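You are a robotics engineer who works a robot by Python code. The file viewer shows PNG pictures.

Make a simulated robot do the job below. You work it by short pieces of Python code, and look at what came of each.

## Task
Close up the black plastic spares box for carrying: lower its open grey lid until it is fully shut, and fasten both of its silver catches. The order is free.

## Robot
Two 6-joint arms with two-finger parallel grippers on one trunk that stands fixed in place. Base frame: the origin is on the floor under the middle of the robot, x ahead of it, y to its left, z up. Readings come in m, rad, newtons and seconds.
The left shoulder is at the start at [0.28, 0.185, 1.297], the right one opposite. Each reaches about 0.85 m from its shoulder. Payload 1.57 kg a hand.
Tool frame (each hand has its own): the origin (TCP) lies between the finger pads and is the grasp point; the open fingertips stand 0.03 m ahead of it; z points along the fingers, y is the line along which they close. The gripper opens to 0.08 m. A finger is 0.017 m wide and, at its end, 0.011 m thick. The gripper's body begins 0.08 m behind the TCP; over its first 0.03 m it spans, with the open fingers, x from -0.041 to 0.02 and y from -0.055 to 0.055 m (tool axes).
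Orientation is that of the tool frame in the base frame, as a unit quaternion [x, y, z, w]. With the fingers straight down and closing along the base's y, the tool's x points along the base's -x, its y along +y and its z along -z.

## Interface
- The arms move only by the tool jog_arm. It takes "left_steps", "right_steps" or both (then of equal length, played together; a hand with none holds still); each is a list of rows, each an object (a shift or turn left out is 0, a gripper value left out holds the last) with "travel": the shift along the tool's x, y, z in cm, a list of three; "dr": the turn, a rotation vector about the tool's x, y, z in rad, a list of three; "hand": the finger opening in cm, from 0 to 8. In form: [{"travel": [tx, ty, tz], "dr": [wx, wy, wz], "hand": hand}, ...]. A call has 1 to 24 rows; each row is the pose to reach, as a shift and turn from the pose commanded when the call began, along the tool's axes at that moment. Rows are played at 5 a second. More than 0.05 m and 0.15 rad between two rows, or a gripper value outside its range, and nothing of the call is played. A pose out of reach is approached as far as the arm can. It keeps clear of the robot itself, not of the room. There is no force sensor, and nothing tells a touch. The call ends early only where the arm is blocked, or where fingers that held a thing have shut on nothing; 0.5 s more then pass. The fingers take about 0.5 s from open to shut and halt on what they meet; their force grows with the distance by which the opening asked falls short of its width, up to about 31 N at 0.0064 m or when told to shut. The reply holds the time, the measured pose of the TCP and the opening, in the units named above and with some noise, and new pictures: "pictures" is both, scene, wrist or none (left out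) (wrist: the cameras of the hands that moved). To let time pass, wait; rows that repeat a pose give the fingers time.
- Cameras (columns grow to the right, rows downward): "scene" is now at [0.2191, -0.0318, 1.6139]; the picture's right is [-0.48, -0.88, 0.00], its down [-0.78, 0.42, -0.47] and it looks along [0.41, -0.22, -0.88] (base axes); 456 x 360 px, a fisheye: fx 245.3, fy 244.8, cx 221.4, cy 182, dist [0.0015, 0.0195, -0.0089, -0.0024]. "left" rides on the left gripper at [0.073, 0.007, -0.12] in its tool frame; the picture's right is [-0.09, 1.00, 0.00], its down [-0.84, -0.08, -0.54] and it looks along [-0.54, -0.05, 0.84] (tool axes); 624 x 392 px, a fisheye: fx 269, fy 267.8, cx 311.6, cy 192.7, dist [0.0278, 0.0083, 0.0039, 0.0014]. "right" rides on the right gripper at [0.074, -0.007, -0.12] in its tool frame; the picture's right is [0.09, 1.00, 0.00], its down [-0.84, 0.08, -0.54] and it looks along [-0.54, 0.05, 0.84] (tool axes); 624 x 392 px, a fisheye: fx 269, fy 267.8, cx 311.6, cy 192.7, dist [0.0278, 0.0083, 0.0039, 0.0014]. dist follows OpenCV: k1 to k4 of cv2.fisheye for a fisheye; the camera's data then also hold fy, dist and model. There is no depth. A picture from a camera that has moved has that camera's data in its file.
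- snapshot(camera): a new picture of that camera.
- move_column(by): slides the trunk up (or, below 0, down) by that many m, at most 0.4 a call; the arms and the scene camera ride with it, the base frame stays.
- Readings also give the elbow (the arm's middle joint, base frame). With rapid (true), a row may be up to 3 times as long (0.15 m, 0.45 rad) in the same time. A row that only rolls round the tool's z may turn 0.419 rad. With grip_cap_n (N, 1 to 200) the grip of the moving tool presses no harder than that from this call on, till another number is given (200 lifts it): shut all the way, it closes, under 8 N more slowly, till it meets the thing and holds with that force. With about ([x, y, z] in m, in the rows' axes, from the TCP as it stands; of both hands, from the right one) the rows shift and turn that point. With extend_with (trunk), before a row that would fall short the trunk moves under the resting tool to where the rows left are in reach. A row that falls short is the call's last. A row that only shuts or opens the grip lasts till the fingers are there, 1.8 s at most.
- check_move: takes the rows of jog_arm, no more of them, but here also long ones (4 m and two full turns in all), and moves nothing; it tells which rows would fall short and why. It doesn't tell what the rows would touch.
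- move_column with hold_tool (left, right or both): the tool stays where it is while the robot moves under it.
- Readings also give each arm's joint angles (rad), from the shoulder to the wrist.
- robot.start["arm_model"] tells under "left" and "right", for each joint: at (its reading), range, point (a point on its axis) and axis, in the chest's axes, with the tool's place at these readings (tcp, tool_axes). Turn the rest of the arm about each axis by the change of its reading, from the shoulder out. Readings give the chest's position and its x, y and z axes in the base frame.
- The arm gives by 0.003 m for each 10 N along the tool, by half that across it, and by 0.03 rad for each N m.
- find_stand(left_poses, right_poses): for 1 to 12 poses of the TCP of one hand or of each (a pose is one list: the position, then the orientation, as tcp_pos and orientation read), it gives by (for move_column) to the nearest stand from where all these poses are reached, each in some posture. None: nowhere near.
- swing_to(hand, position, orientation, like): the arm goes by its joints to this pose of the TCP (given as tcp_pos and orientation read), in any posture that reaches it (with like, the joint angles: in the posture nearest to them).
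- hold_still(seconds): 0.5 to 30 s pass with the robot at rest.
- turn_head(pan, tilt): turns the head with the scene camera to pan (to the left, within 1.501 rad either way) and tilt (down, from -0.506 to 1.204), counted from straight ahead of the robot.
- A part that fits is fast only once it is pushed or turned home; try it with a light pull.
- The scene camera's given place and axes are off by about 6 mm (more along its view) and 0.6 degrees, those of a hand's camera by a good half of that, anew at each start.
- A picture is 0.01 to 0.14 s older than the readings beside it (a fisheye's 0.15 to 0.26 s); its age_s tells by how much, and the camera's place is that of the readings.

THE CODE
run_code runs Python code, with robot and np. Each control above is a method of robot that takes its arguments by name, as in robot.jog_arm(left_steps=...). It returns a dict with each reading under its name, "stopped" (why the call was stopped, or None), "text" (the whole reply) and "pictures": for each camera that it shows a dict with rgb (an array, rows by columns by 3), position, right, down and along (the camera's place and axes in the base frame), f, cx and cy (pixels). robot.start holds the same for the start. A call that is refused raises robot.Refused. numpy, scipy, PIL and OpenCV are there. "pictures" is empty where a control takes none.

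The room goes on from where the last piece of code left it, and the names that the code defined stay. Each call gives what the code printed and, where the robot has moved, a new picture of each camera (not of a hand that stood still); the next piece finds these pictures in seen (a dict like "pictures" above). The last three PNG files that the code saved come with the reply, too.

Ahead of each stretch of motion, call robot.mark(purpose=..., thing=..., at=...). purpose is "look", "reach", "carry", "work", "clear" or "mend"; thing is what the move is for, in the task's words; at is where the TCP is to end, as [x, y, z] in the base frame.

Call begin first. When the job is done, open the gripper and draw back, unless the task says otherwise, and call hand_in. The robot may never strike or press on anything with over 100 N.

Request:
begin()

```text
The code runs in /workdir/runs/start0.
clock: 0.0
left_tcp_pos: [0.5634, 0.2316, 1.483]
left_orientation: [-0.001, 1.0, 0.0, -0.001]
left_opening: 0.0801
left_joint angles: [0.159, -0.093, 0.0, 1.506, 0.0, 1.728, -0.159]
left_elbow: [0.2829, 0.1856, 1.6265]
right_tcp_pos: [0.5145, -0.3241, 1.4692]
right_orientation: [0.0, 1.0, 0.0, 0.0]
right_opening: 0.08
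right_joint angles: [0.534, -0.145, 0.0, 1.607, 0.0, 1.679, -0.534]
right_elbow: [0.2712, -0.1781, 1.626]
trunk travel left (down, up): [-0.892, 0.098]
chest position: [0.2806, 0.0001, 1.297]
chest axes: [[1.0, 0.0004, -0.0001], [-0.0004, 1.0, 0.0], [0.0001, 0.0, 1.0]]
head pan, tilt: [-0.496, 1.084]
at 0 s; pictures: scene, right, left
```

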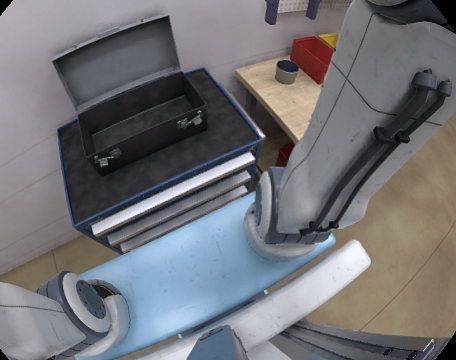

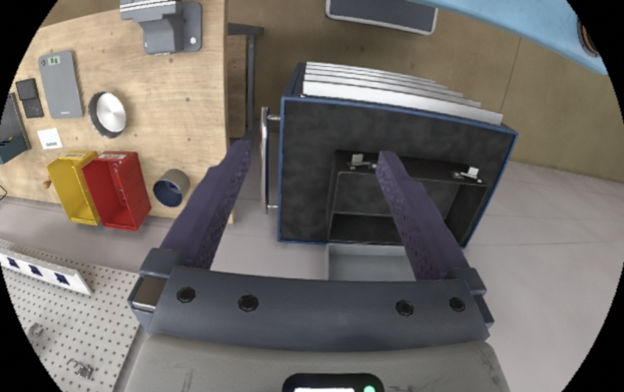

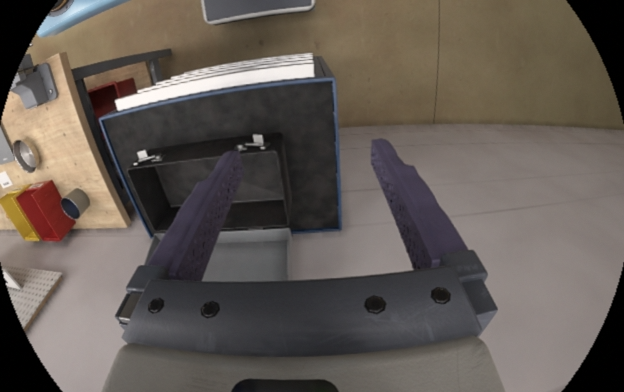

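```python
import cv2, numpy as np, json
from PIL import Image
print(robot.start.keys())
for k,v in robot.start['pictures'].items():
    print(k,{a:(b if a!='rgb' else b.shape) for a,b in v.items()})
print(robot.start['arm_model'])
P0=robot.start['pictures']
def crop(p,box,s,name):
    im=Image.fromarray(p['rgb']).crop(box)
    im=im.resize((im.width*s,im.height*s),Image.BICUBIC); im.save(name)
crop(P0['scene'],(40,0,280,220),5,'a.png')
crop(P0['right'],(260,60,540,300),4,'b.png')
crop(P0['left'],(90,60,360,300),4,'c.png')
```

```text
dict_keys(['stopped', 'text', 'clock', 'left_tcp_pos', 'left_orientation', 'left_opening', 'left_joint angles', 'left_elbow', 'right_tcp_pos', 'right_orientation', 'right_opening', 'right_joint angles', 'right_elbow', 'trunk travel left (down, up)', 'chest position', 'chest axes', 'head pan, tilt', 'pictures', 'arm_model'])
scene {'position': array([ 0.2191, -0.0318,  1.6139]), 'right': array([-0.4756, -0.8797,  0.    ]), 'down': array([-0.7772,  0.4201, -0.4684]), 'along': array([ 0.4121, -0.2228, -0.8835]), 'f': 245.3, 'cx': 221.4, 'cy': 182.0, 'fy': 244.8, 'dist': array([ 0.0015,  0.0195, -0.0089, -0.0024]), 'model': 'fisheye', 'age_s': 0.164, 'rgb': (360, 456, 3)}
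right {'position': array([ 0.4422, -0.3297,  1.589 ]), 'right': array([-9.210e-02,  9.957e-01,  8.000e-04]), 'down': array([0.8374, 0.077 , 0.5412]), 'along': array([ 0.5388,  0.0505, -0.8409]), 'f': 269.0, 'cx': 311.6, 'cy': 192.7, 'fy': 267.8, 'dist': array([0.0278, 0.0083, 0.0039, 0.0014]), 'model': 'fisheye', 'age_s': 0.195, 'rgb': (392, 624, 3)}
left {'position': array([0.4909, 0.2382, 1.6042]), 'right': array([0.0918, 0.9957, 0.    ]), 'down': array([ 0.8367, -0.0772,  0.5422]), 'along': array([ 0.5399, -0.0498, -0.8403]), 'f': 269.0, 'cx': 311.6, 'cy': 192.7, 'fy': 267.8, 'dist': array([0.0278, 0.0083, 0.0039, 0.0014]), 'model': 'fisheye', 'age_s': 0.234, 'rgb': (392, 624, 3)}
{'left': {'at': [0.15882, -0.09198, 0.0, 1.5057, 0.00017, 1.72788, -0.1583], 'range': [[-1.95477, 1.95477], [-0.31416, 2.70526], [0.0, 0.0], [0.03491, 2.56563], [-2.86234, 2.86234], [-2.00713, 2.00713], [-3.00197, 3.00197]], 'point': [[-0.0001, 0.185, -0.0999], [-0.0001, 0.185, 0.0001], [-0.009, 0.1836, 0.0983], [0.005, 0.1858, 0.3306], [0.0904, 0.1995, 0.3802], [0.2837, 0.2305, 0.4112], [0.2837, 0.2305, 0.3412]], 'axis': [[-0.0001, 0.0, 1.0], [-0.1582, 0.9874, 0.0], [0.0, 0.0, 0.0], [-0.1582, 0.9874, 0.0], [-0.9752, -0.1563, -0.1564], [-0.1582, 0.9874, -0.0001], [0.0, 0.0001, 1.0]], 'slides': [False, False, False, False, False, False, False], 'tcp': [0.2837, 0.2305, 0.1862], 'tool_axes': [[-1.0, -0.0005, 0.0], [-0.0005, 1.0, -0.0001], [0.0, -0.0001, -1.0]]}, 'right': {'at': [0.53337, -0.14521, 0.0, 1.60797, 0.0, 1.67866, -0.53355], 'range': [[-1.95477, 1.95477], [-0.31416, 2.70526], [0.0, 0.0], [0.03491, 2.56563], [-2.86234, 2.86234], [-2.00713, 2.00713], [-3.00197, 3.00197]], 'point': [[-0.0001, -0.185, -0.0999], [-0.0001, -0.185, 0.0001], [-0.0124, -0.1777, 0.0977], [-0.0108, -0.1787, 0.3304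], [0.0657, -0.2239, 0.3757], [0.2354, -0.324, 0.3971], [0.2354, -0.324, 0.3271]], 'axis': [[0.0001, 0.0, -1.0], [0.5085, 0.8611, 0.0], [0.0, 0.0, 0.0], [0.5085, 0.8611, 0.0], [0.8561, -0.5055, 0.1078], [0.5085, 0.8611, 0.0], [0.0002, -0.0001, -1.0]], 'slides': [False, False, False, False, False, False, False], 'tcp': [0.2354, -0.3241, 0.1721], 'tool_axes': [[-1.0, -0.0001, -0.0002], [-0.0001, 1.0, -0.0001], [0.0002, -0.0001, -1.0]]}}
at 0 s; pictures: a.png, b.png, c.png
```

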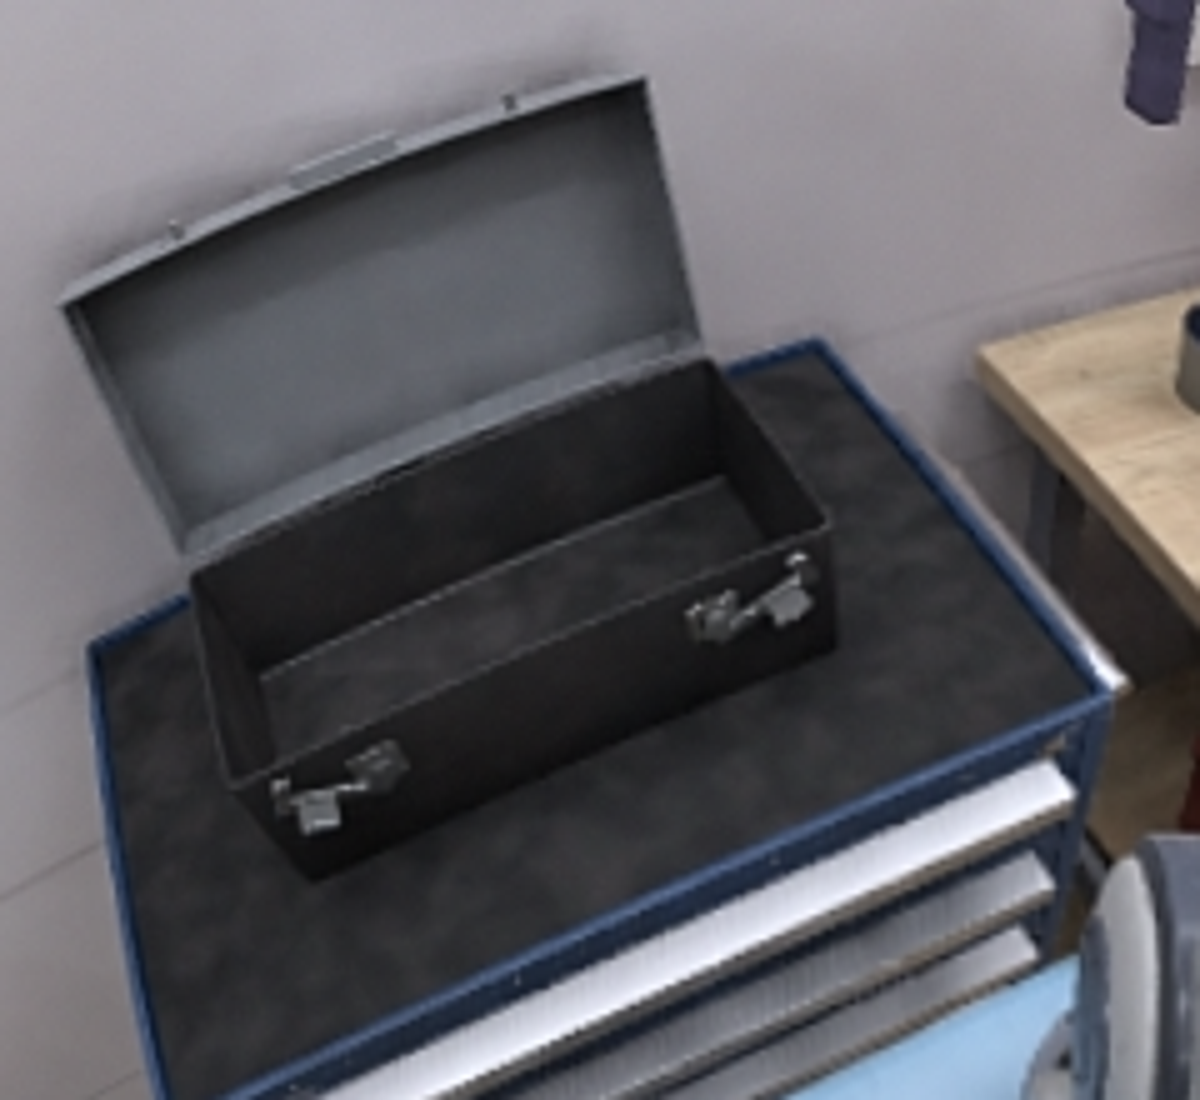

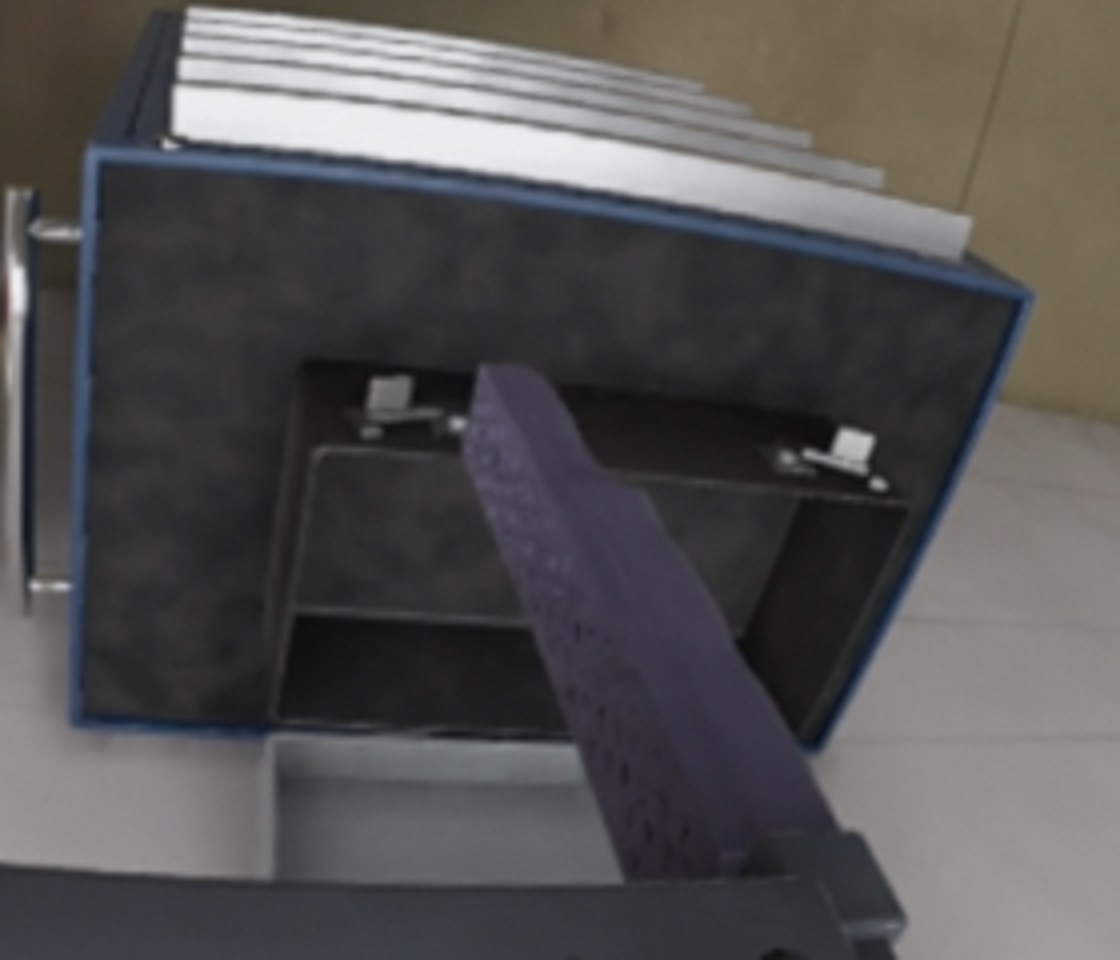

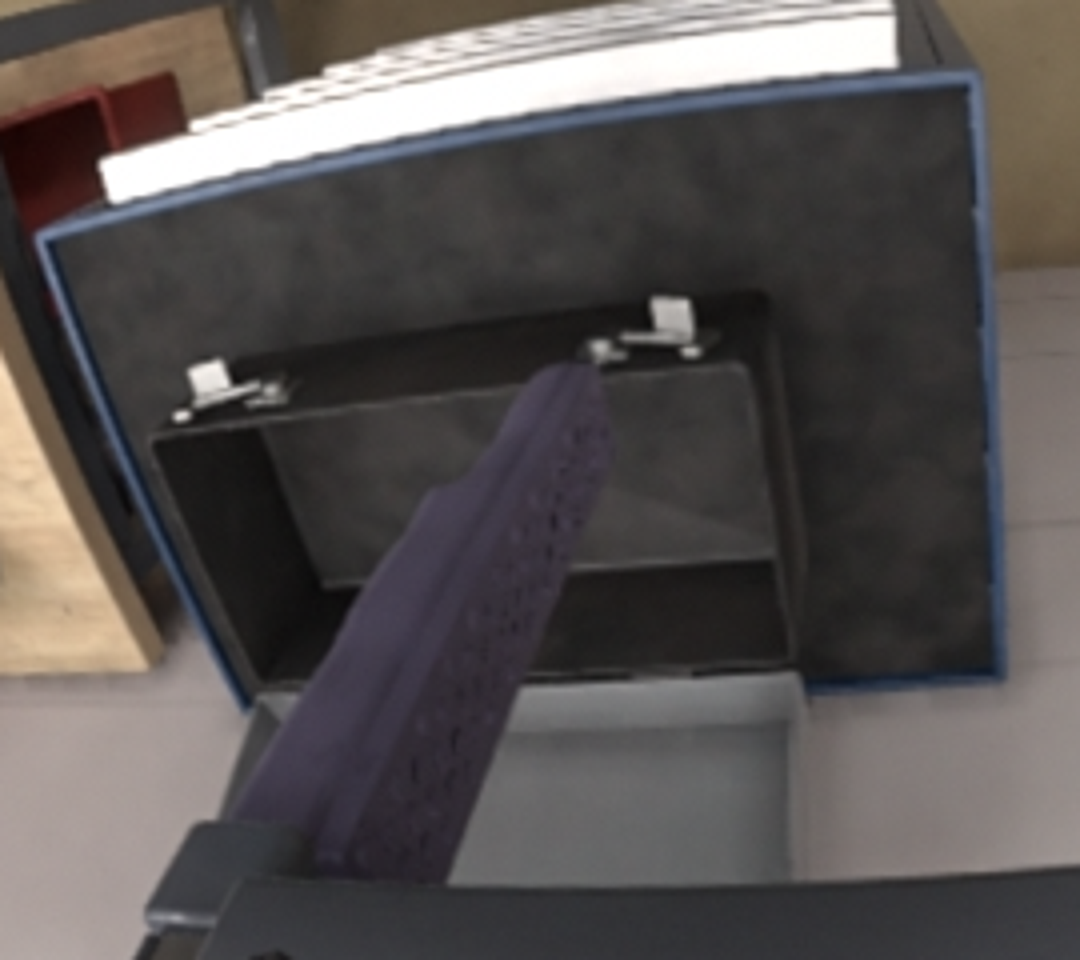

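```python
from scipy.spatial.transform import Rotation as R, Slerp
def Kof(p): return np.array([[p['f'],0,p['cx']],[0,p['fy'],p['cy']],[0,0,1.]])
def Rof(p): return np.array([p['right'],p['down'],p['along']]).T
def ray(p,uv):
    xd=(uv[0]-p['cx'])/p['f']; yd=(uv[1]-p['cy'])/p['fy']
    td=np.hypot(xd,yd); t=td; k=p['dist']
    for _ in range(20):
        f=t*(1+k[0]*t**2+k[1]*t**4+k[2]*t**6+k[3]*t**8)-td
        t-=f/(1+3*k[0]*t**2+5*k[1]*t**4+7*k[2]*t**6+9*k[3]*t**8)
    d=np.array([np.sin(t)*xd/td,np.sin(t)*yd/td,np.cos(t)])
    d=Rof(p)@d
    return np.array(p['position']),d/np.linalg.norm(d)
def proj(p,X):
    X=np.atleast_2d(X); c=(X-p['position'])@Rof(p)
    r=np.hypot(c[:,0],c[:,1]); t=np.arctan2(r,c[:,2]); k=p['dist']
    td=t*(1+k[0]*t**2+k[1]*t**4+k[2]*t**6+k[3]*t**8)
    return np.c_[p['cx']+p['f']*td*c[:,0]/r,p['cy']+p['fy']*td*c[:,1]/r]
def tri(obs):
    A=np.zeros((3,3));b=np.zeros(3)
    for p,uv in obs:
        o,d=ray(p,uv); M=np.eye(3)-np.outer(d,d); A+=M;b+=M@o
    X=np.linalg.solve(A,b)
    return X,[np.round(proj(p,X)[0]-uv,1).tolist() for p,uv in obs]
def avg(cam,n=8):
    ps=[robot.snapshot(camera=cam)['pictures'][cam] for _ in range(n)]
    p=dict(ps[-1]); p['rgb']=np.mean([q['rgb'].astype(float) for q in ps],0).round().astype(np.uint8)
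    for k in ['position','right','down','along']: p[k]=np.mean([q[k] for q in ps],0)
    return p
def cr(p,box,s,name,gam=1.0,pts=None):
    im=p['rgb'][box[1]:box[3],box[0]:box[2]].astype(np.float32)/255
    im=cv2.resize(im**gam,None,fx=s,fy=s,interpolation=cv2.INTER_CUBIC)
    im=(np.clip(im,0,1)*255).astype(np.uint8).copy()
    if pts is not None:
        for u in proj(p,np.array(pts)):
            q=((u-np.array(box[:2])+0.5)*s-0.5).round().astype(int)
            cv2.circle(im,tuple(int(a) for a in q),3,(255,0,0),-1)
    Image.fromarray(im).save(name)
def un(box,s,uv): return (np.array(uv)+0.5)/s-0.5+np.array(box[:2])
A=lambda u:(P0['scene'],un((40,0),5,u))
B=lambda u:(P0['right'],un((260,60),4,u))
C=lambda u:(P0['left'],un((90,60),4,u))
for n,o in dict(FL=[A((235,785)),B((908,503)),C((745,366))],FR=[A((828,525)),B((315,452)),C((153,438))],
  BL=[A((193,578)),C((795,665))],BR=[A((708,360)),B((275,718)),C((255,685))],
  botFL=[A((315,882)),C((768,292))],botFR=[A((836,650)),B((303,362))],
  tabL=[A((320,812)),B((853,444)),C((673,316))],tabR=[A((787,603)),B((390,393)),C((209,378))],
  cartFR=[A((1108,692)),B((92,152)),C((42,237))],cartBL=[A((90,648)),B((822,750)),C((1002,680))],
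  pivL=[A((378,762)),B((787,458)),C((599,349))],pivR=[A((715,615)),B((456,424)),C((272,390))],
  tipL=[A((280,787)),B((878,484)),C((691,352))],tipR=[A((797,560)),B((371,432)),C((182,415))]).items():
    X,e=tri(o); print(n,X.round(4),e)
S1=avg('scene');L1=avg('left');R1=avg('right')
cr(S1,(80,95,220,185),9,'a.png',0.7)
cr(L1,(225,120,295,170),14,'b.png',0.8)
cr(R1,(325,140,395,185),14,'c.png',0.8)
```

```text
FL [0.7107 0.1388 1.0887] [[0.4, 2.9], [0.2, 3.4], [-1.8, -0.2]]
FR [ 0.7108 -0.2455  1.0909] [[0.9, 2.0], [0.9, 2.1], [-0.7, 0.9]]
BL [0.9159 0.14   1.0901] [[-0.1, 0.4], [-0.3, 0.5]]
BR [ 0.898  -0.2443  1.1002] [[0.7, 1.3], [0.4, 3.1], [-0.3, -0.9]]
botFL [0.7162 0.1392 0.9734] [[-0.5, 1.5], [-1.3, 1.7]]
botFR [ 0.7046 -0.2439  0.9851] [[1.3, 0.8], [1.0, 1.8]]
tabL [0.6878 0.0994 1.0612] [[0.5, 2.6], [0.2, 3.4], [-1.6, -0.4]]
tabR [ 0.6862 -0.2051  1.0646] [[1.1, 2.2], [0.9, 2.9], [-0.9, 0.5]]
cartFR [ 0.5858 -0.3798  0.9849] [[0.6, 2.2], [0.8, 2.2], [-1.2, 1.0]]
cartBL [1.02   0.2722 0.9897] [[0.3, 1.8], [0.2, 3.3], [-1.1, -1.4]]
pivL [0.7026 0.055  1.0616] [[1.0, 2.4], [0.6, 3.4], [-1.0, -0.2]]
pivR [ 0.7023 -0.1637  1.0612] [[0.9, 2.2], [0.7, 2.7], [-0.9, 0.5]]
tipL [0.7009 0.1123 1.0837] [[0.6, 2.0], [0.3, 2.9], [-1.0, -0.6]]
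tipR [ 0.6984 -0.2176  1.0867] [[0.6, 1.7], [0.5, 2.3], [-0.7, 0.2]]
at 0 s; pictures: a.png, b.png, c.png
```

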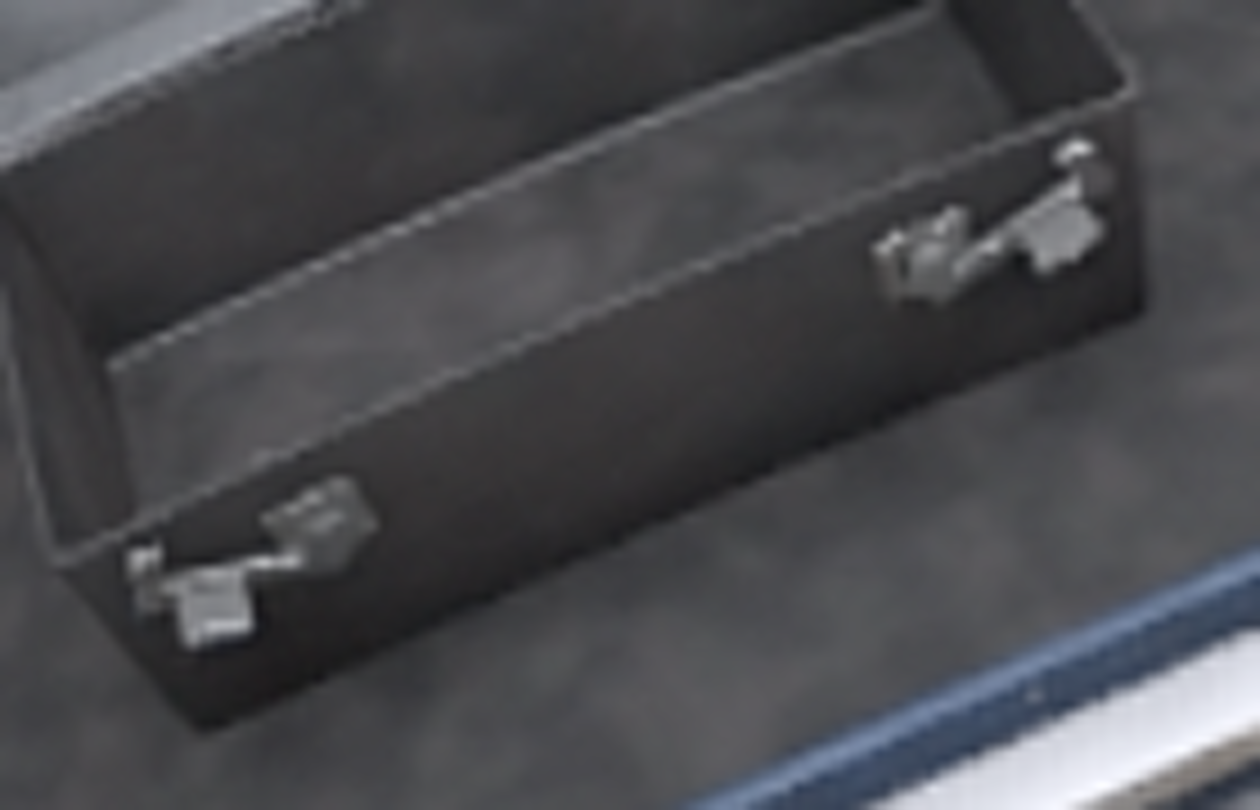

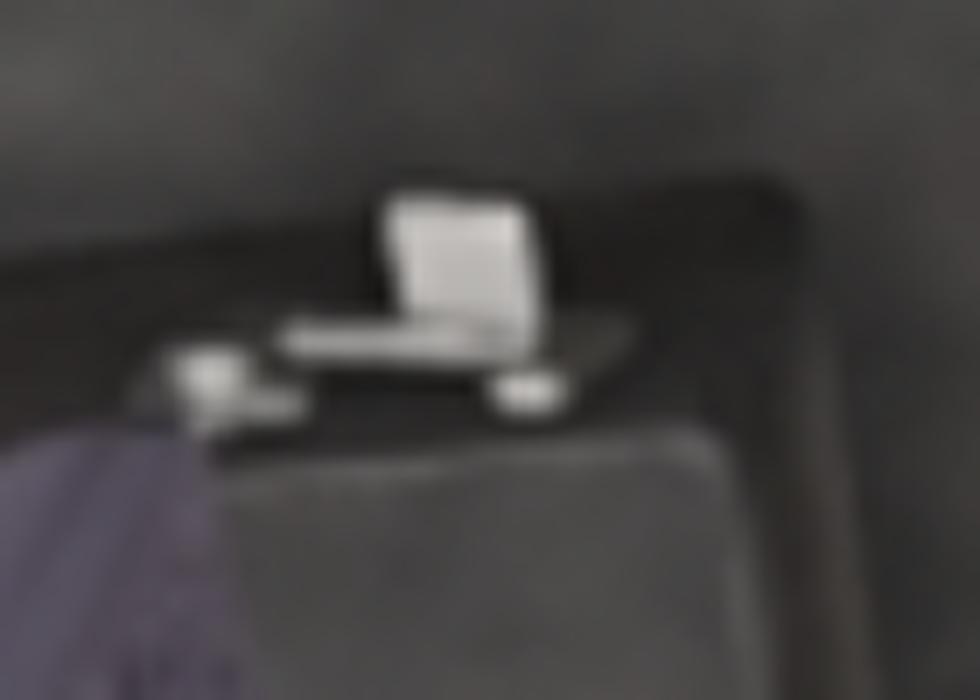

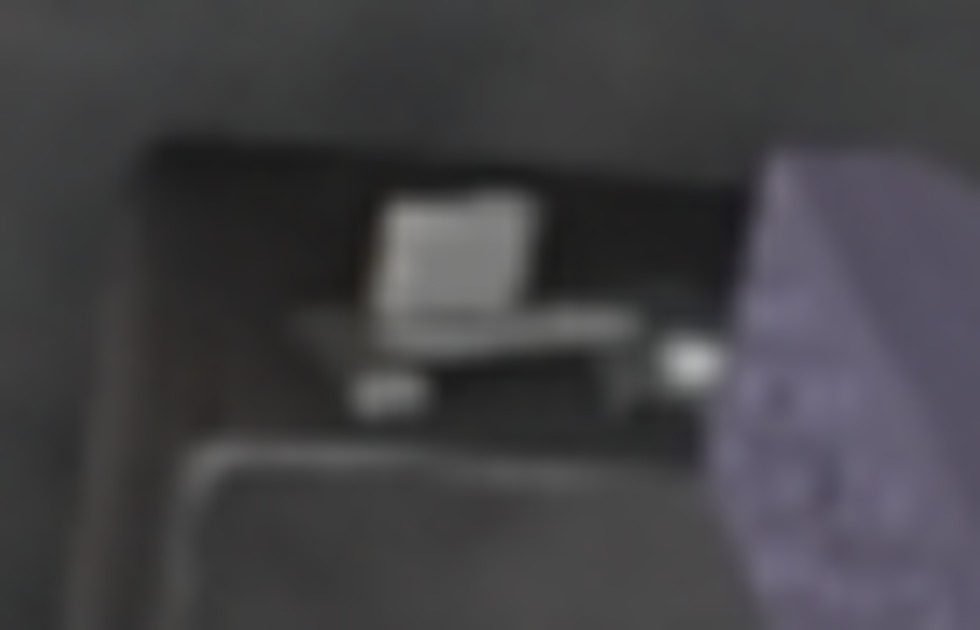

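```python
S1=avg('scene',16)
cr(S1,(85,10,135,50),24,'a.png',1)
cr(S1,(45,35,115,125),12,'b.png',0.8)
cr(S1,(125,5,215,115),10,'c.png',0.8)
for u in [(62,303),(646,77),(176,232),(510,102),(290,178),(392,133),(298,192),(398,150)]:
    o,d=ray(*A(u))
    out=[]
    for r in (0.19,0.2,0.21,0.22):
        oc=(o-np.array([0.905,0,1.09]))[[0,2]]; dd=d[[0,2]]
        t=np.roots([dd@dd,2*oc@dd,oc@oc-r*r])
        out.append([(o+np.real(tt)*d).round(3).tolist() for tt in t])
    print(u,out)
```

```text
(62, 303) [[[0.989, 0.141, 1.288], [0.989, 0.141, 1.288]], [[0.989, 0.141, 1.288], [0.989, 0.141, 1.288]], [[0.989, 0.141, 1.288], [0.989, 0.141, 1.288]], [[1.03, 0.15, 1.271], [0.947, 0.132, 1.306]]]
(646, 77) [[[0.989, -0.255, 1.288], [0.989, -0.255, 1.288]], [[0.989, -0.255, 1.288], [0.989, -0.255, 1.288]], [[0.989, -0.255, 1.288], [0.989, -0.255, 1.288]], [[1.033, -0.268, 1.269], [0.945, -0.242, 1.306]]]
(176, 232) [[[0.99, 0.057, 1.297], [0.99, 0.057, 1.297]], [[0.99, 0.057, 1.297], [0.99, 0.057, 1.297]], [[0.99, 0.057, 1.297], [0.99, 0.057, 1.297]], [[0.99, 0.057, 1.297], [0.99, 0.057, 1.297]]]
(510, 102) [[[0.99, -0.165, 1.298], [0.99, -0.165, 1.298]], [[0.99, -0.165, 1.298], [0.99, -0.165, 1.298]], [[0.99, -0.165, 1.298], [0.99, -0.165, 1.298]], [[0.99, -0.165, 1.298], [0.99, -0.165, 1.298]]]
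(290, 178) [[[0.99, -0.02, 1.3], [0.99, -0.02, 1.3]], [[0.99, -0.02, 1.3], [0.99, -0.02, 1.3]], [[0.99, -0.02, 1.3], [0.99, -0.02, 1.3]], [[0.99, -0.02, 1.3], [0.99, -0.02, 1.3]]]
(392, 133) [[[0.991, -0.089, 1.304], [0.991, -0.089, 1.304]], [[0.991, -0.089, 1.304], [0.991, -0.089, 1.304]], [[0.991, -0.089, 1.304], [0.991, -0.089, 1.304]], [[0.991, -0.089, 1.304], [0.991, -0.089, 1.304]]]
(298, 192) [[[0.989, -0.022, 1.289], [0.989, -0.022, 1.289]], [[0.989, -0.022, 1.289], [0.989, -0.022, 1.289]], [[0.989, -0.022, 1.289], [0.989, -0.022, 1.289]], [[1.026, -0.022, 1.274], [0.952, -0.023, 1.305]]]
(398, 150) [[[0.989, -0.089, 1.291], [0.989, -0.089, 1.291]], [[0.989, -0.089, 1.291], [0.989, -0.089, 1.291]], [[0.989, -0.089, 1.291], [0.989, -0.089, 1.291]], [[1.014, -0.091, 1.281], [0.965, -0.087, 1.302]]]
at 0 s; pictures: a.png, b.png, c.png
```

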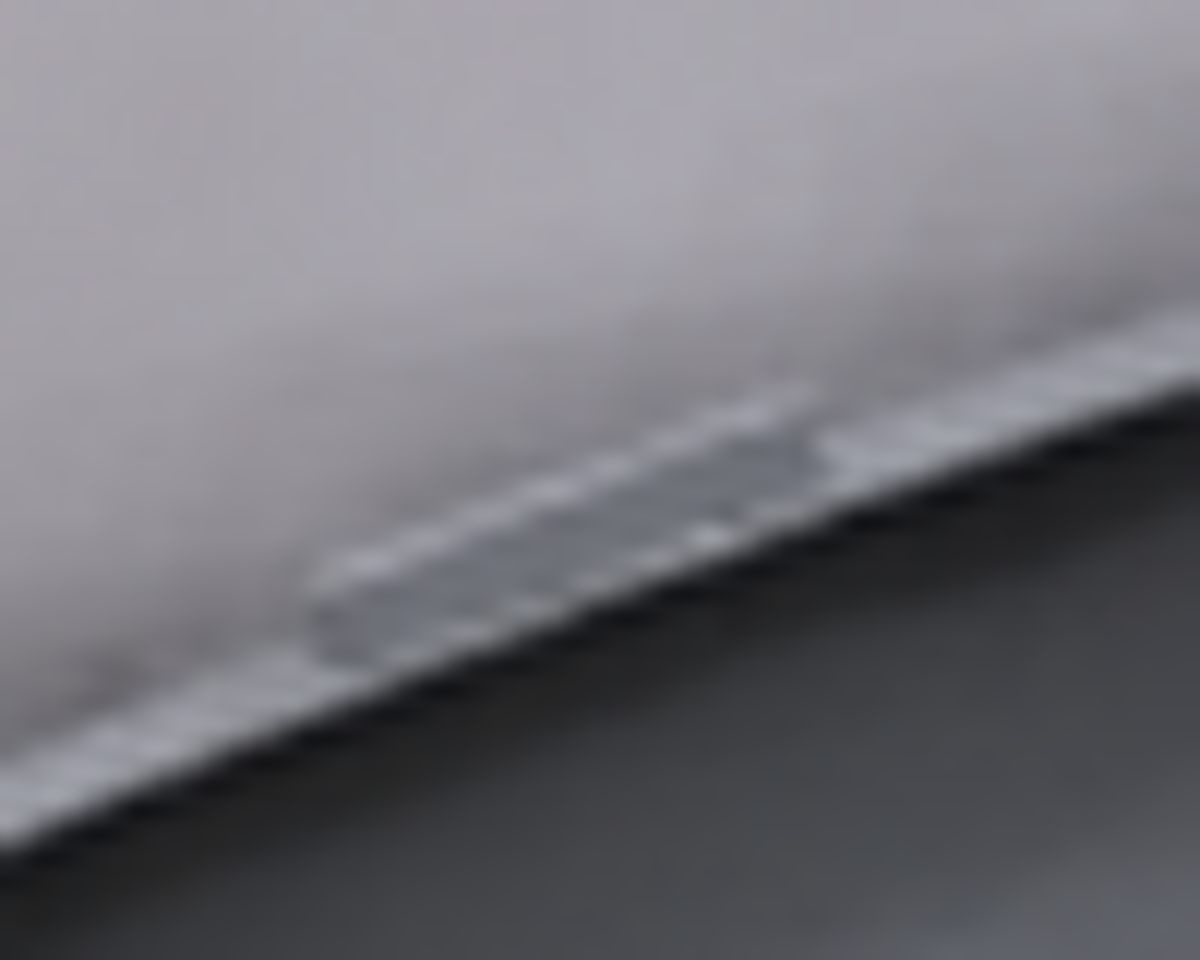

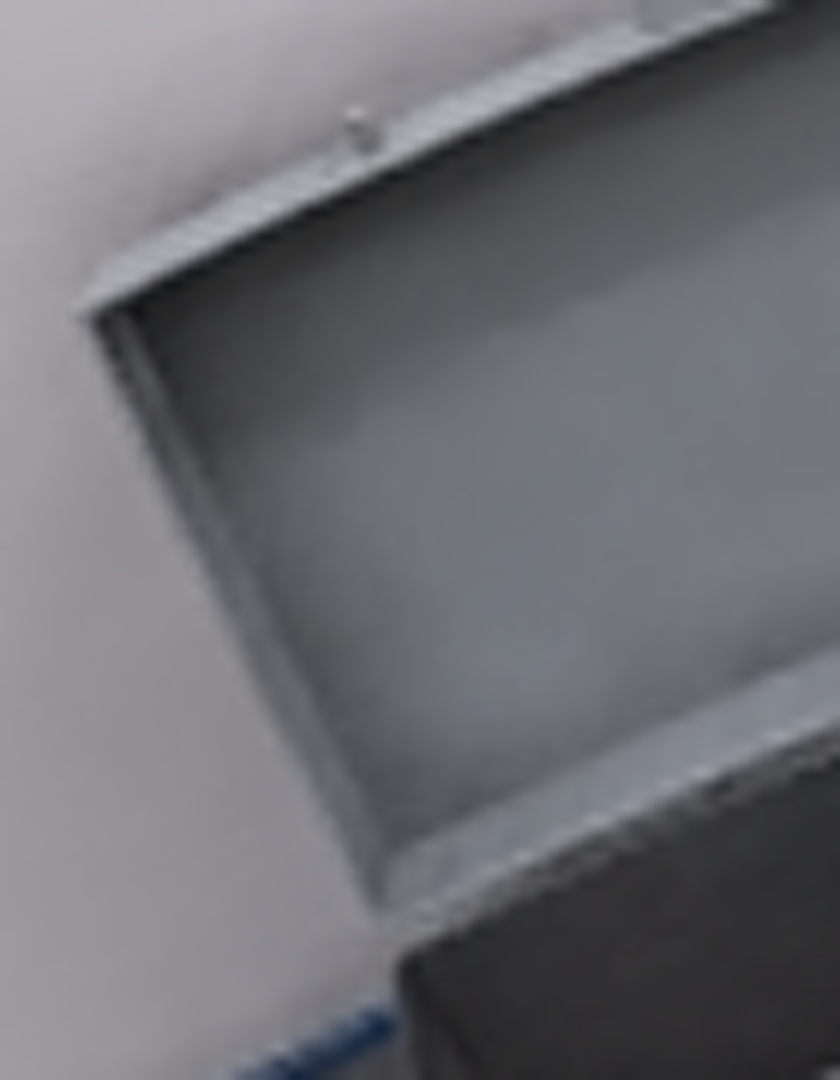

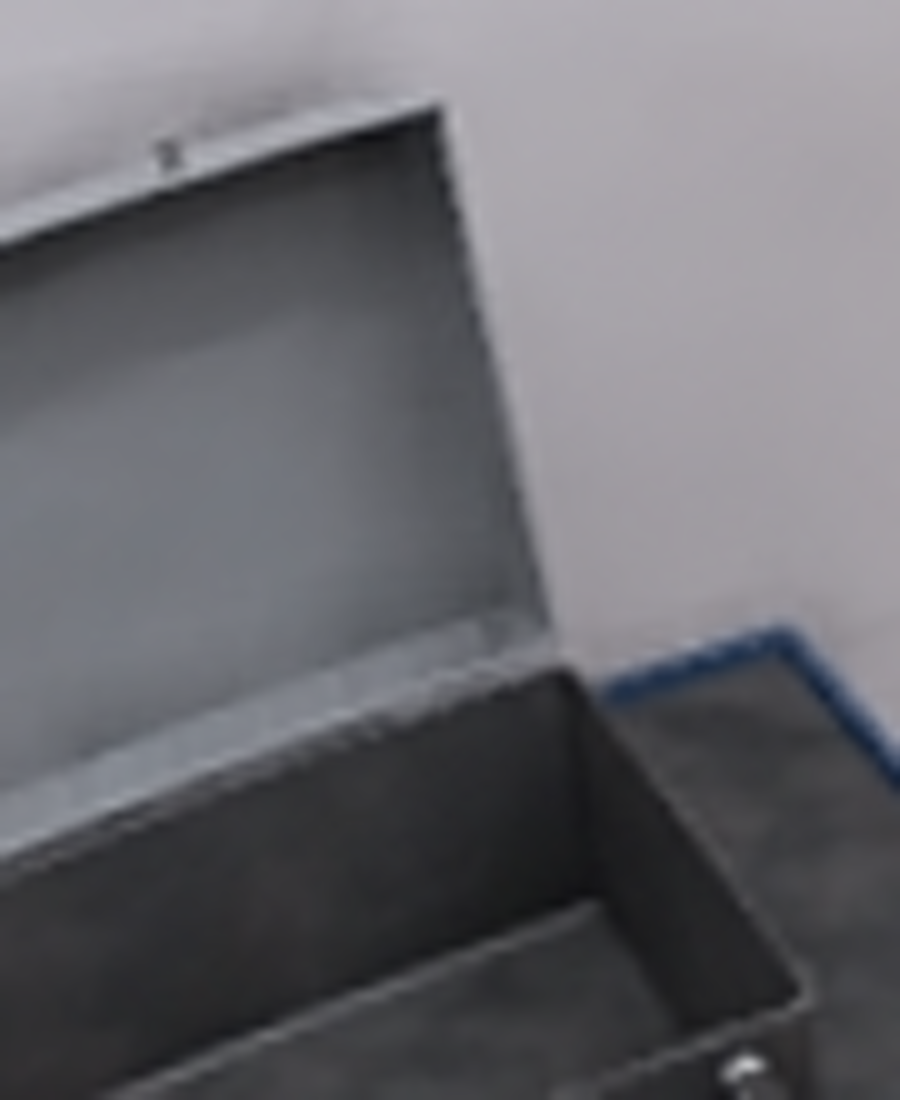

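```python
from scipy.optimize import least_squares
g0=dict(x0=0.711,y0=-0.053,yaw=0.0,W=0.385,D=0.2,zr=1.09,zb=0.975,th=1.85,hx=0.004,hz=0.003,Hl=0.04,
        py=0.109,pz=-0.029,px=-0.008, lipw=0.07,lipo=0.016,liph=0.012,pinh=0.018,pino=0.012)
sig=dict(x0=.05,y0=.05,yaw=.2,W=.05,D=.05,zr=.05,zb=.05,th=.3,hx=.004,hz=.003,Hl=.02,py=.02,pz=.02,px=.005,lipw=.02,lipo=.01,liph=.01,pinh=.01,pino=.006)
def bx(g,u,v,w): # u depth from front face, v left from centre, w up from rim
    c,s=np.cos(g['yaw']),np.sin(g['yaw'])
    return np.array([g['x0']+c*u-s*v,g['y0']+s*u+c*v,g['zr']+w])
def ld(g,u,v,w,th=None):
    th=g['th'] if th is None else th
    hu,hw=g['D']+g['hx'],g['hz']; a,b=u-hu,w-hw
    return bx(g,hu+a*np.cos(th)+b*np.sin(th),v,hw-a*np.sin(th)+b*np.cos(th))
F=dict(FL=lambda g:bx(g,0.001,g['W']/2-.001,0),FR=lambda g:bx(g,0.001,-g['W']/2+.001,0),BL=lambda g:bx(g,g['D']-.001,g['W']/2-.001,0),BR=lambda g:bx(g,g['D']-.001,-g['W']/2+.001,0),
 botFL=lambda g:bx(g,0,g['W']/2,g['zb']-g['zr']),botFR=lambda g:bx(g,0,-g['W']/2,g['zb']-g['zr']),
 pivL=lambda g:bx(g,g['px'],g['py'],g['pz']),pivR=lambda g:bx(g,g['px'],-g['py'],g['pz']),
 lFL=lambda g:ld(g,0,g['W']/2,0),lFR=lambda g:ld(g,0,-g['W']/2,0),
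 lBL=lambda g:ld(g,g['D'],g['W']/2,0),lBR=lambda g:ld(g,g['D'],-g['W']/2,0),
 lBLi=lambda g:ld(g,g['D']-.003,g['W']/2-.003,g['Hl']-.003),lBRi=lambda g:ld(g,g['D']-.003,-g['W']/2+.003,g['Hl']-.003),
 lFLt=lambda g:ld(g,0,g['W']/2,g['Hl']),lFRt=lambda g:ld(g,0,-g['W']/2,g['Hl']),
 lipLo=lambda g:ld(g,-g['lipo'],g['lipw']/2,g['liph']),lipRo=lambda g:ld(g,-g['lipo'],-g['lipw']/2,g['liph']),
 lipLi=lambda g:ld(g,0,g['lipw']/2,g['liph']),lipRi=lambda g:ld(g,0,-g['lipw']/2,g['liph']),
 pinLo=lambda g:ld(g,-g['pino'],g['py'],g['pinh']),pinRo=lambda g:ld(g,-g['pino'],-g['py'],g['pinh']),
 pinLi=lambda g:ld(g,0,g['py'],g['pinh']),pinRi=lambda g:ld(g,0,-g['py'],g['pinh']))
for k in P0: P0[k]['cam']=k
S1['cam']='scene'
Sa=lambda u:(S1,un((85,10),24,u)); Sb=lambda u:(S1,un((45,35),12,u)); Sc=lambda u:(S1,un((125,5),10,u))
OBS=dict(FL=[A((235,785)),B((908,503)),C((745,366))],FR=[A((828,525)),B((315,452)),C((153,438))],
  BL=[A((193,576)),C((795,665))],BR=[A((710,358)),B((275,718)),C((255,685))],
  botFL=[A((315,882)),C((768,292))],botFR=[A((836,650)),B((303,362))],
  tabL=[A((320,812)),B((853,444)),C((673,316))],tabR=[A((787,603)),B((390,393)),C((209,378))],
  cartFR=[A((1108,692)),B((92,152)),C((42,237))],cartBL=[A((90,648)),B((822,750)),C((1002,680))],
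  cartFL=[B((1030,294)),C((975,76))],cartBR=[A((816,341)),B((75,724))],
  pivL=[A((378,762)),B((787,458)),C((599,349))],pivR=[A((715,615)),B((456,424)),C((272,390))],
  tipL=[A((280,787)),B((878,484)),C((691,352))],tipR=[A((797,560)),B((371,432)),C((182,415))],
  lFL=[Sb((76,314))],lFR=[Sc((442,98))],lBL=[Sb((378,920)),C((803,676))],lBR=[Sc((558,636)),B((268,737))],
  lBLi=[C((790,722))],lBRi=[B((278,778))],lFLt=[Sb((108,262))],lFRt=[Sc((362,100))],
  lipLo=[Sa((308,597))],lipRo=[Sa((808,400))],lipLi=[Sa((340,680))],lipRi=[Sa((830,476))],
  pinLo=[Sb((354,112))],pinLi=[Sb((368,150))],pinRo=[Sc((166,140))],pinRi=[Sc((172,170))])
def corr(p,c):
    q=dict(p); Rm=Rof(p); q['position']=np.array(p['position'])+Rm@c[:3]
    Rn=Rm@R.from_rotvec(c[3:]).as_matrix(); q['right'],q['down'],q['along']=Rn.T
    return q
cams=['scene','left','right']
csig=dict(scene=np.r_[.004,.004,.007,[.007]*3],left=np.r_[.0025,.0025,.004,[.004]*3],right=np.r_[.0025,.0025,.004,[.004]*3])
def fit(OBS,verbose=True):
    keys=list(g0); free=[n for n in OBS if n not in F]
    x0=np.r_[[g0[k] for k in keys],np.zeros(18),np.concatenate([tri(OBS[n])[0] for n in free])]
    nk=len(keys)
    def unp(x):
        return dict(zip(keys,x[:nk])),{c:x[nk+6*i:nk+6*i+6] for i,c in enumerate(cams)},{n:x[nk+18+3*i:nk+21+3*i] for i,n in enumerate(free)}
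    def res(x,show=False):
        g,cc,fp=unp(x); r=[(g[k]-g0[k])/sig[k] for k in keys]
        for c in cams: r+=list(cc[c]/csig[c])
        for n,o in OBS.items():
            X=F[n](g) if n in F else fp[n]
            es=[(proj(corr(p,cc[p['cam']]),X)[0]-uv) for p,uv in o]
            if show: print(n,X.round(4),np.round(es,1).tolist())
            for e in es: r+=list(e/0.6)
        return np.array(r)
    s=least_squares(res,x0,loss='soft_l1',f_scale=2,x_scale=0.01)
    sd=np.sqrt(np.diag(np.linalg.inv(s.jac.T@s.jac)))
    g,cc,fp=unp(s.x)
    if verbose:
        res(s.x,True)
        print({k:(round(g[k],4),round(sd[i],4)) for i,k in enumerate(keys)}); print({c:cc[c].round(4) for c in cc})
    return g,cc,fp
np.set_printoptions(suppress=True,legacy='1.25')
G,CC,FP=fit(OBS)
```

```text
FL [0.7114 0.1409 1.0857] [[-0.2, 0.1], [-0.0, 0.4], [-0.6, 0.7]]
FR [ 0.712  -0.2455  1.0857] [[0.1, -0.2], [0.7, -0.4], [-0.4, 0.5]]
BL [0.9089 0.1412 1.0857] [[0.0, -0.1], [-0.5, -1.0]]
BR [ 0.9095 -0.2452  1.0857] [[-0.7, 0.3], [-0.2, 0.5], [2.1, -0.4]]
botFL [0.7104 0.1419 0.9682] [[-0.7, 0.6], [-0.2, -0.2]]
botFR [ 0.711  -0.2465  0.9682] [[0.6, -0.7], [-0.9, -0.4]]
tabL [0.6881 0.1018 1.057 ] [[-0.2, 0.1], [-0.1, 0.2], [-0.1, -0.2]]
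tabR [ 0.6879 -0.2052  1.0573] [[0.3, 0.2], [0.1, 0.2], [0.0, 0.0]]
cartFR [ 0.5863 -0.3823  0.9757] [[-0.2, 0.4], [-0.1, 0.3], [-0.3, -0.1]]
cartBL [1.0252 0.2767 0.9806] [[-0.0, -0.2], [-0.0, 0.1], [0.1, -0.2]]
cartFL [0.5857 0.2772 0.9781] [[-0.0, 0.1], [0.0, -0.1]]
cartBR [ 1.0284 -0.3818  0.9763] [[0.0, 0.0], [0.0, 0.0]]
pivL [0.7035 0.0581 1.0555] [[0.3, 0.3], [0.3, 0.1], [0.8, -0.2]]
pivR [ 0.7038 -0.1627  1.0555] [[-0.0, -0.0], [0.4, 0.1], [-0.1, 0.4]]
tipL [0.7012 0.1144 1.0802] [[0.1, -0.6], [0.0, -0.3], [0.2, -0.1]]
tipR [ 0.7005 -0.2176  1.0801] [[-0.3, -0.4], [-0.1, -0.3], [0.1, -0.1]]
lFL [0.9661 0.1422 1.2898] [[0.3, -0.5]]
lFR [ 0.9666 -0.2462  1.2898] [[-0.7, 0.2]]
lBL [0.9128 0.1422 1.0975] [[0.4, 0.6], [-2.2, 0.4]]
lBR [ 0.9134 -0.2462  1.0975] [[-0.0, 0.1], [1.2, 0.0]]
lBLi [0.9596 0.1392 1.0877] [[2.7, 0.2]]
lBRi [ 0.9601 -0.2432  1.0877] [[-2.5, -0.3]]
lFLt [1.0149 0.1423 1.2763] [[-0.4, 0.5]]
lFRt [ 1.0155 -0.2461  1.2763] [[3.0, -0.9]]
lipLo [ 0.9793 -0.0178  1.2984] [[-0.1, -0.0]]
lipRo [ 0.9794 -0.0861  1.2984] [[-0.2, 0.1]]
lipLi [ 0.9762 -0.0178  1.2871] [[-0.3, -0.2]]
lipRi [ 0.9763 -0.0861  1.2871] [[-0.0, 0.3]]
pinLo [0.9852 0.0585 1.2966] [[0.4, 0.2]]
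pinLi [0.9821 0.0585 1.2854] [[0.5, 0.3]]
pinRo [ 0.9855 -0.1624  1.2966] [[-0.2, -0.3]]
pinRi [ 0.9824 -0.1624  1.2854] [[0.1, 0.0]]
{'x0': (0.7107, 0.0037), 'y0': (-0.0523, 0.0023), 'yaw': (0.0014, 0.0042), 'W': (0.3884, 0.0031), 'D': (0.1995, 0.0021), 'zr': (1.0857, 0.0055), 'zb': (0.9682, 0.0068), 'th': (1.841, 0.0241), 'hx': (0.0059, 0.0009), 'hz': (0.0048, 0.0019), 'Hl': (0.0507, 0.0034), 'py': (0.1104, 0.0011), 'pz': (-0.0302, 0.002), 'px': (-0.0071, 0.0013), 'lipw': (0.0682, 0.0021), 'lipo': (0.0118, 0.0017), 'liph': (0.0102, 0.0078), 'pinh': (0.0165, 0.0063), 'pino': (0.0116, 0.0017)}
{'scene': array([ 0.0005,  0.0033, -0.0032, -0.0095,  0.0033, -0.0024]), 'left': array([-0.0008, -0.0005,  0.0041,  0.0055,  0.0013, -0.0063]), 'right': array([ 0.0003,  0.0018, -0.0025, -0.0037, -0.0018,  0.0065])}
at 0 s; pictures: none, as the robot has not moved
```

```python
Lc=corr(P0['left'],CC['left']); Rc=corr(P0['right'],CC['right'])
for p,u in [(Lc,(350,127)),(Lc,(437,124)),(Lc,(560,125)),(Rc,(540,165))]:
    o,d=ray(p,u); print('wall foot',(o-d*o[2]/d[2]).round(3))
print('bench corner',tri([(corr(P0['scene'],CC['scene']),un((40,0),5,(977,348))),(Lc,un((90,60),4,(148,668)))]))
AM=robot.start['arm_model']
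def fk(h,q,cz=1.297,allp=False):
    m=AM[h]; Rm=np.eye(3); t=np.zeros(3); pts=[];axs=[]
    for i in range(7):
        a=np.array(m['axis'][i]); p=np.array(m['point'][i])
        pts.append(Rm@p+t); axs.append(Rm@a)
        if i==2: continue
        Ri=R.from_rotvec(a/np.linalg.norm(a)*(q[i]-m['at'][i])).as_matrix()
        t=t+Rm@(p-Ri@p); Rm=Rm@Ri
    c=np.array([0.28,0,cz])
    P=Rm@np.array(m['tcp'])+t+c; Q=Rm@np.array(m['tool_axes']).T
    return (P,Q,np.array(pts)+c,np.array(axs)) if allp else (P,Q)
J6=[0,1,3,4,5,6]
def ik(h,P,Q,q0,cz=1.297,lim=True):
    q=np.array(q0,float); rg=np.array(AM[h]['range'])
    for it in range(100):
        p,Qq,pts,axs=fk(h,q,cz,True)
        e=np.r_[P-p,0.3*R.from_matrix(Q@Qq.T).as_rotvec()]
        if np.linalg.norm(e)<1e-5: break
        J=np.array([np.r_[np.cross(axs[i],p-pts[i]),0.3*axs[i]] for i in J6]).T
        dq=np.linalg.solve(J.T@J+1e-5*np.eye(6),J.T@e); dq*=min(1,0.3/np.abs(dq).max())
        q[J6]+=dq
        if lim: q=np.clip(q,rg[:,0],rg[:,1])
    return q,np.linalg.norm(e)
def lidQ(psi,sgn=1,yaw=0):
    z=np.array([np.cos(psi),0,-np.sin(psi)]); n=np.array([np.sin(psi),0,np.cos(psi)])
    z=np.cos(yaw)*z+np.sin(yaw)*np.array([0,1,0]); y=sgn*n
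    return np.array([np.cross(y,z),y,z]).T
def lidpose(g,th,psi,s=0.02,slack=0.008):
    z=np.array([np.cos(psi),0,-np.sin(psi)]); n=np.array([np.sin(psi),0,np.cos(psi)]); ph=th-psi
    if ph>=0:
        o=g['Hl']*np.cos(ph)+slack; c=ld(g,0,0,g['Hl'],th); return c-n*o/2+z*(s-0.03),o
    o=min(0.08,(g['Hl']-s*np.sin(ph))/np.cos(ph)+slack); c=ld(g,0,0,0,th); return c+n*o/2+z*(s-0.03),o
def interp(P0_,Q0_,P1,Q1,n):
    sl=Slerp([0,1],R.from_matrix([Q0_,Q1])); return [(P0_+(P1-P0_)*t,sl(t).as_matrix()) for t in np.linspace(0,1,n+1)[1:]]
rad=np.radians
for h,cz,sgn,yaw in [('right',1.297,1,0),('right',1.297,-1,0),('right',1.39,1,0),('right',1.39,-1,0),('left',1.39,1,0)]:
    q=np.array(robot.start[h+'_joint angles']); p,Q=fk(h,q,cz)
    print(h,cz,sgn,yaw)
    ths=[105,95,85,75,60,45,30,15,5]; ps=[54,58,60,60,55,48,41,35,33]
    for th,psi in zip(ths,ps):
        P1,o=lidpose(G,rad(th),rad(psi)); Q1=lidQ(rad(psi),sgn,yaw)
        for a,b in interp(p,Q,P1,Q1,10): q,e=ik(h,a,b,q,cz)
        p,Q=P1,Q1; print(th,P1.round(3),round(o,3),q.round(2),round(e,4))
```

```text
wall foot [1.043 0.426 0.   ]
wall foot [1.044 1.01  0.   ]
wall foot [1.034 2.179 0.   ]
wall foot [1.032 1.652 0.   ]
bench corner (array([ 1.02631323, -0.54349809,  0.9136347 ]), [[-0.0, 0.1], [-0.0, 0.1]])
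right 1.297 1 0
105 [ 0.992 -0.052  1.273] 0.04 [-0.23  1.05  0.    0.56 -0.17  0.92  1.85] 0.0
95 [ 0.954 -0.052  1.287] 0.048 [-0.24  0.89  0.    0.8  -0.16  0.91  1.87] 0.0
85 [ 0.916 -0.052  1.294] 0.054 [-0.25  0.74  0.    1.04 -0.16  0.85  1.9 ] 0.0
75 [ 0.878 -0.052  1.295] 0.057 [-0.27  0.6   0.    1.29 -0.19  0.75  1.95] 0.0
60 [ 0.823 -0.052  1.283] 0.058 [-0.31  0.42  0.    1.68 -0.38  0.49  2.17] 0.0
45 [ 0.783 -0.052  1.26 ] 0.06 [-0.36  0.32  0.    1.99 -1.08  0.27  2.91] 0.0
30 [ 0.749 -0.052  1.22 ] 0.064 [-0.42  0.34  0.    2.24 -2.22  0.4   3.  ] 0.3346
15 [ 0.728 -0.052  1.173] 0.069 [-0.47  0.48  0.    2.39 -2.55  0.72  3.  ] 0.4569
5 [ 0.723 -0.052  1.141] 0.076 [-0.48  0.6   0.    2.41 -2.62  0.88  3.  ] 0.4901
right 1.297 -1 0
105 [ 0.992 -0.052  1.273] 0.04 [-0.23  1.04  0.    0.57 -0.17  0.92 -1.29] 0.0
95 [ 0.954 -0.052  1.287] 0.048 [-0.24  0.89  0.    0.81 -0.16  0.91 -1.27] 0.0
85 [ 0.916 -0.052  1.294] 0.054 [-0.25  0.74  0.    1.05 -0.16  0.85 -1.25] 0.0
75 [ 0.878 -0.052  1.295] 0.057 [-0.27  0.6   0.    1.29 -0.19  0.75 -1.2 ] 0.0
60 [ 0.823 -0.052  1.283] 0.058 [-0.31  0.42  0.    1.68 -0.38  0.49 -0.97] 0.0
45 [ 0.783 -0.052  1.26 ] 0.06 [-0.36  0.32  0.    1.99 -1.08  0.27 -0.23] 0.0
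30 [ 0.749 -0.052  1.22 ] 0.064 [-0.42  0.34  0.    2.24 -2.23  0.4   0.98] 0.0
15 [ 0.728 -0.052  1.173] 0.069 [-0.47  0.48  0.    2.39 -2.55  0.72  1.38] 0.0
5 [ 0.723 -0.052  1.141] 0.076 [-0.48  0.6   0.    2.41 -2.62  0.88  1.49] 0.0
right 1.39 1 0
105 [ 0.992 -0.052  1.273] 0.04 [-0.23  1.08  0.    0.81 -0.22  0.65  1.93] 0.0
95 [ 0.954 -0.052  1.287] 0.048 [-0.24  0.94  0.    1.01 -0.21  0.65  1.94] 0.0
85 [ 0.916 -0.052  1.294] 0.054 [-0.25  0.82  0.    1.22 -0.22  0.6   1.97] 0.0
75 [ 0.878 -0.052  1.295] 0.057 [-0.27  0.7   0.    1.44 -0.28  0.51  2.05] 0.0
60 [ 0.823 -0.052  1.283] 0.058 [-0.31  0.56  0.    1.8  -0.75  0.26  2.56] 0.0
45 [ 0.783 -0.052  1.26 ] 0.06 [-0.36  0.52  0.    2.07 -2.12  0.28  3.  ] 0.2947
30 [ 0.749 -0.052  1.22 ] 0.064 [-0.42  0.61  0.    2.27 -2.59  0.62  3.  ] 0.4578
15 [ 0.728 -0.052  1.173] 0.069 [-0.47  0.8   0.    2.34 -2.68  0.96  3.  ] 0.5132
5 [ 0.723 -0.052  1.141] 0.076 [-0.48  0.93  0.    2.32 -2.69  1.1   3.  ] 0.5307
right 1.39 -1 0
105 [ 0.992 -0.052  1.273] 0.04 [-0.23  1.08  0.    0.81 -0.22  0.65 -1.21] 0.0
95 [ 0.954 -0.052  1.287] 0.048 [-0.24  0.94  0.    1.01 -0.21  0.65 -1.21] 0.0
85 [ 0.916 -0.052  1.294] 0.054 [-0.25  0.82  0.    1.22 -0.22  0.6  -1.17] 0.0
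75 [ 0.878 -0.052  1.295] 0.057 [-0.27  0.7   0.    1.44 -0.28  0.51 -1.09] 0.0
60 [ 0.823 -0.052  1.283] 0.058 [-0.31  0.56  0.    1.8  -0.75  0.26 -0.58] 0.0
45 [ 0.783 -0.052  1.26 ] 0.06 [-0.36  0.52  0.    2.07 -2.13  0.28  0.85] 0.0
30 [ 0.749 -0.052  1.22 ] 0.064 [-0.42  0.61  0.    2.27 -2.59  0.62  1.39] 0.0
15 [ 0.728 -0.052  1.173] 0.069 [-0.47  0.8   0.    2.34 -2.68  0.96  1.57] 0.0
5 [ 0.723 -0.052  1.141] 0.076 [-0.48  0.93  0.    2.32 -2.69  1.1   1.63] 0.0
left 1.39 1 0
105 [ 0.992 -0.052  1.273] 0.04 [-0.39  1.33  0.    0.3  -0.27  0.94 -1.09] 0.0248
95 [ 0.954 -0.052  1.287] 0.048 [-0.26  2.71  0.    0.03 -1.02  2.01 -3.  ] 1.1904
85 [ 0.916 -0.052  1.294] 0.054 [-0.3   2.71  0.    0.03 -1.07  2.01 -3.  ] 1.1726
75 [ 0.878 -0.052  1.295] 0.057 [-0.34  2.71  0.    0.03 -1.1   2.01 -3.  ] 1.1603
60 [ 0.823 -0.052  1.283] 0.058 [-0.25  2.71  0.    0.03 -1.    2.01 -3.  ] 1.1469
45 [ 0.783 -0.052  1.26 ] 0.06 [-1.06  1.87  0.    1.51 -1.34  1.88 -3.  ] 0.7765
30 [ 0.749 -0.052  1.22 ] 0.064 [-0.67  0.69  0.    2.05 -2.12  0.58  1.12] 0.0
15 [ 0.728 -0.052  1.173] 0.069 [-0.73  0.84  0.    2.12 -2.31  0.83  1.41] 0.0
5 [ 0.723 -0.052  1.141] 0.076 [-0.75  0.95  0.    2.1  -2.35  0.94  1.5 ] 0.0
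at 0 s; pictures: none, as the robot has not moved
```

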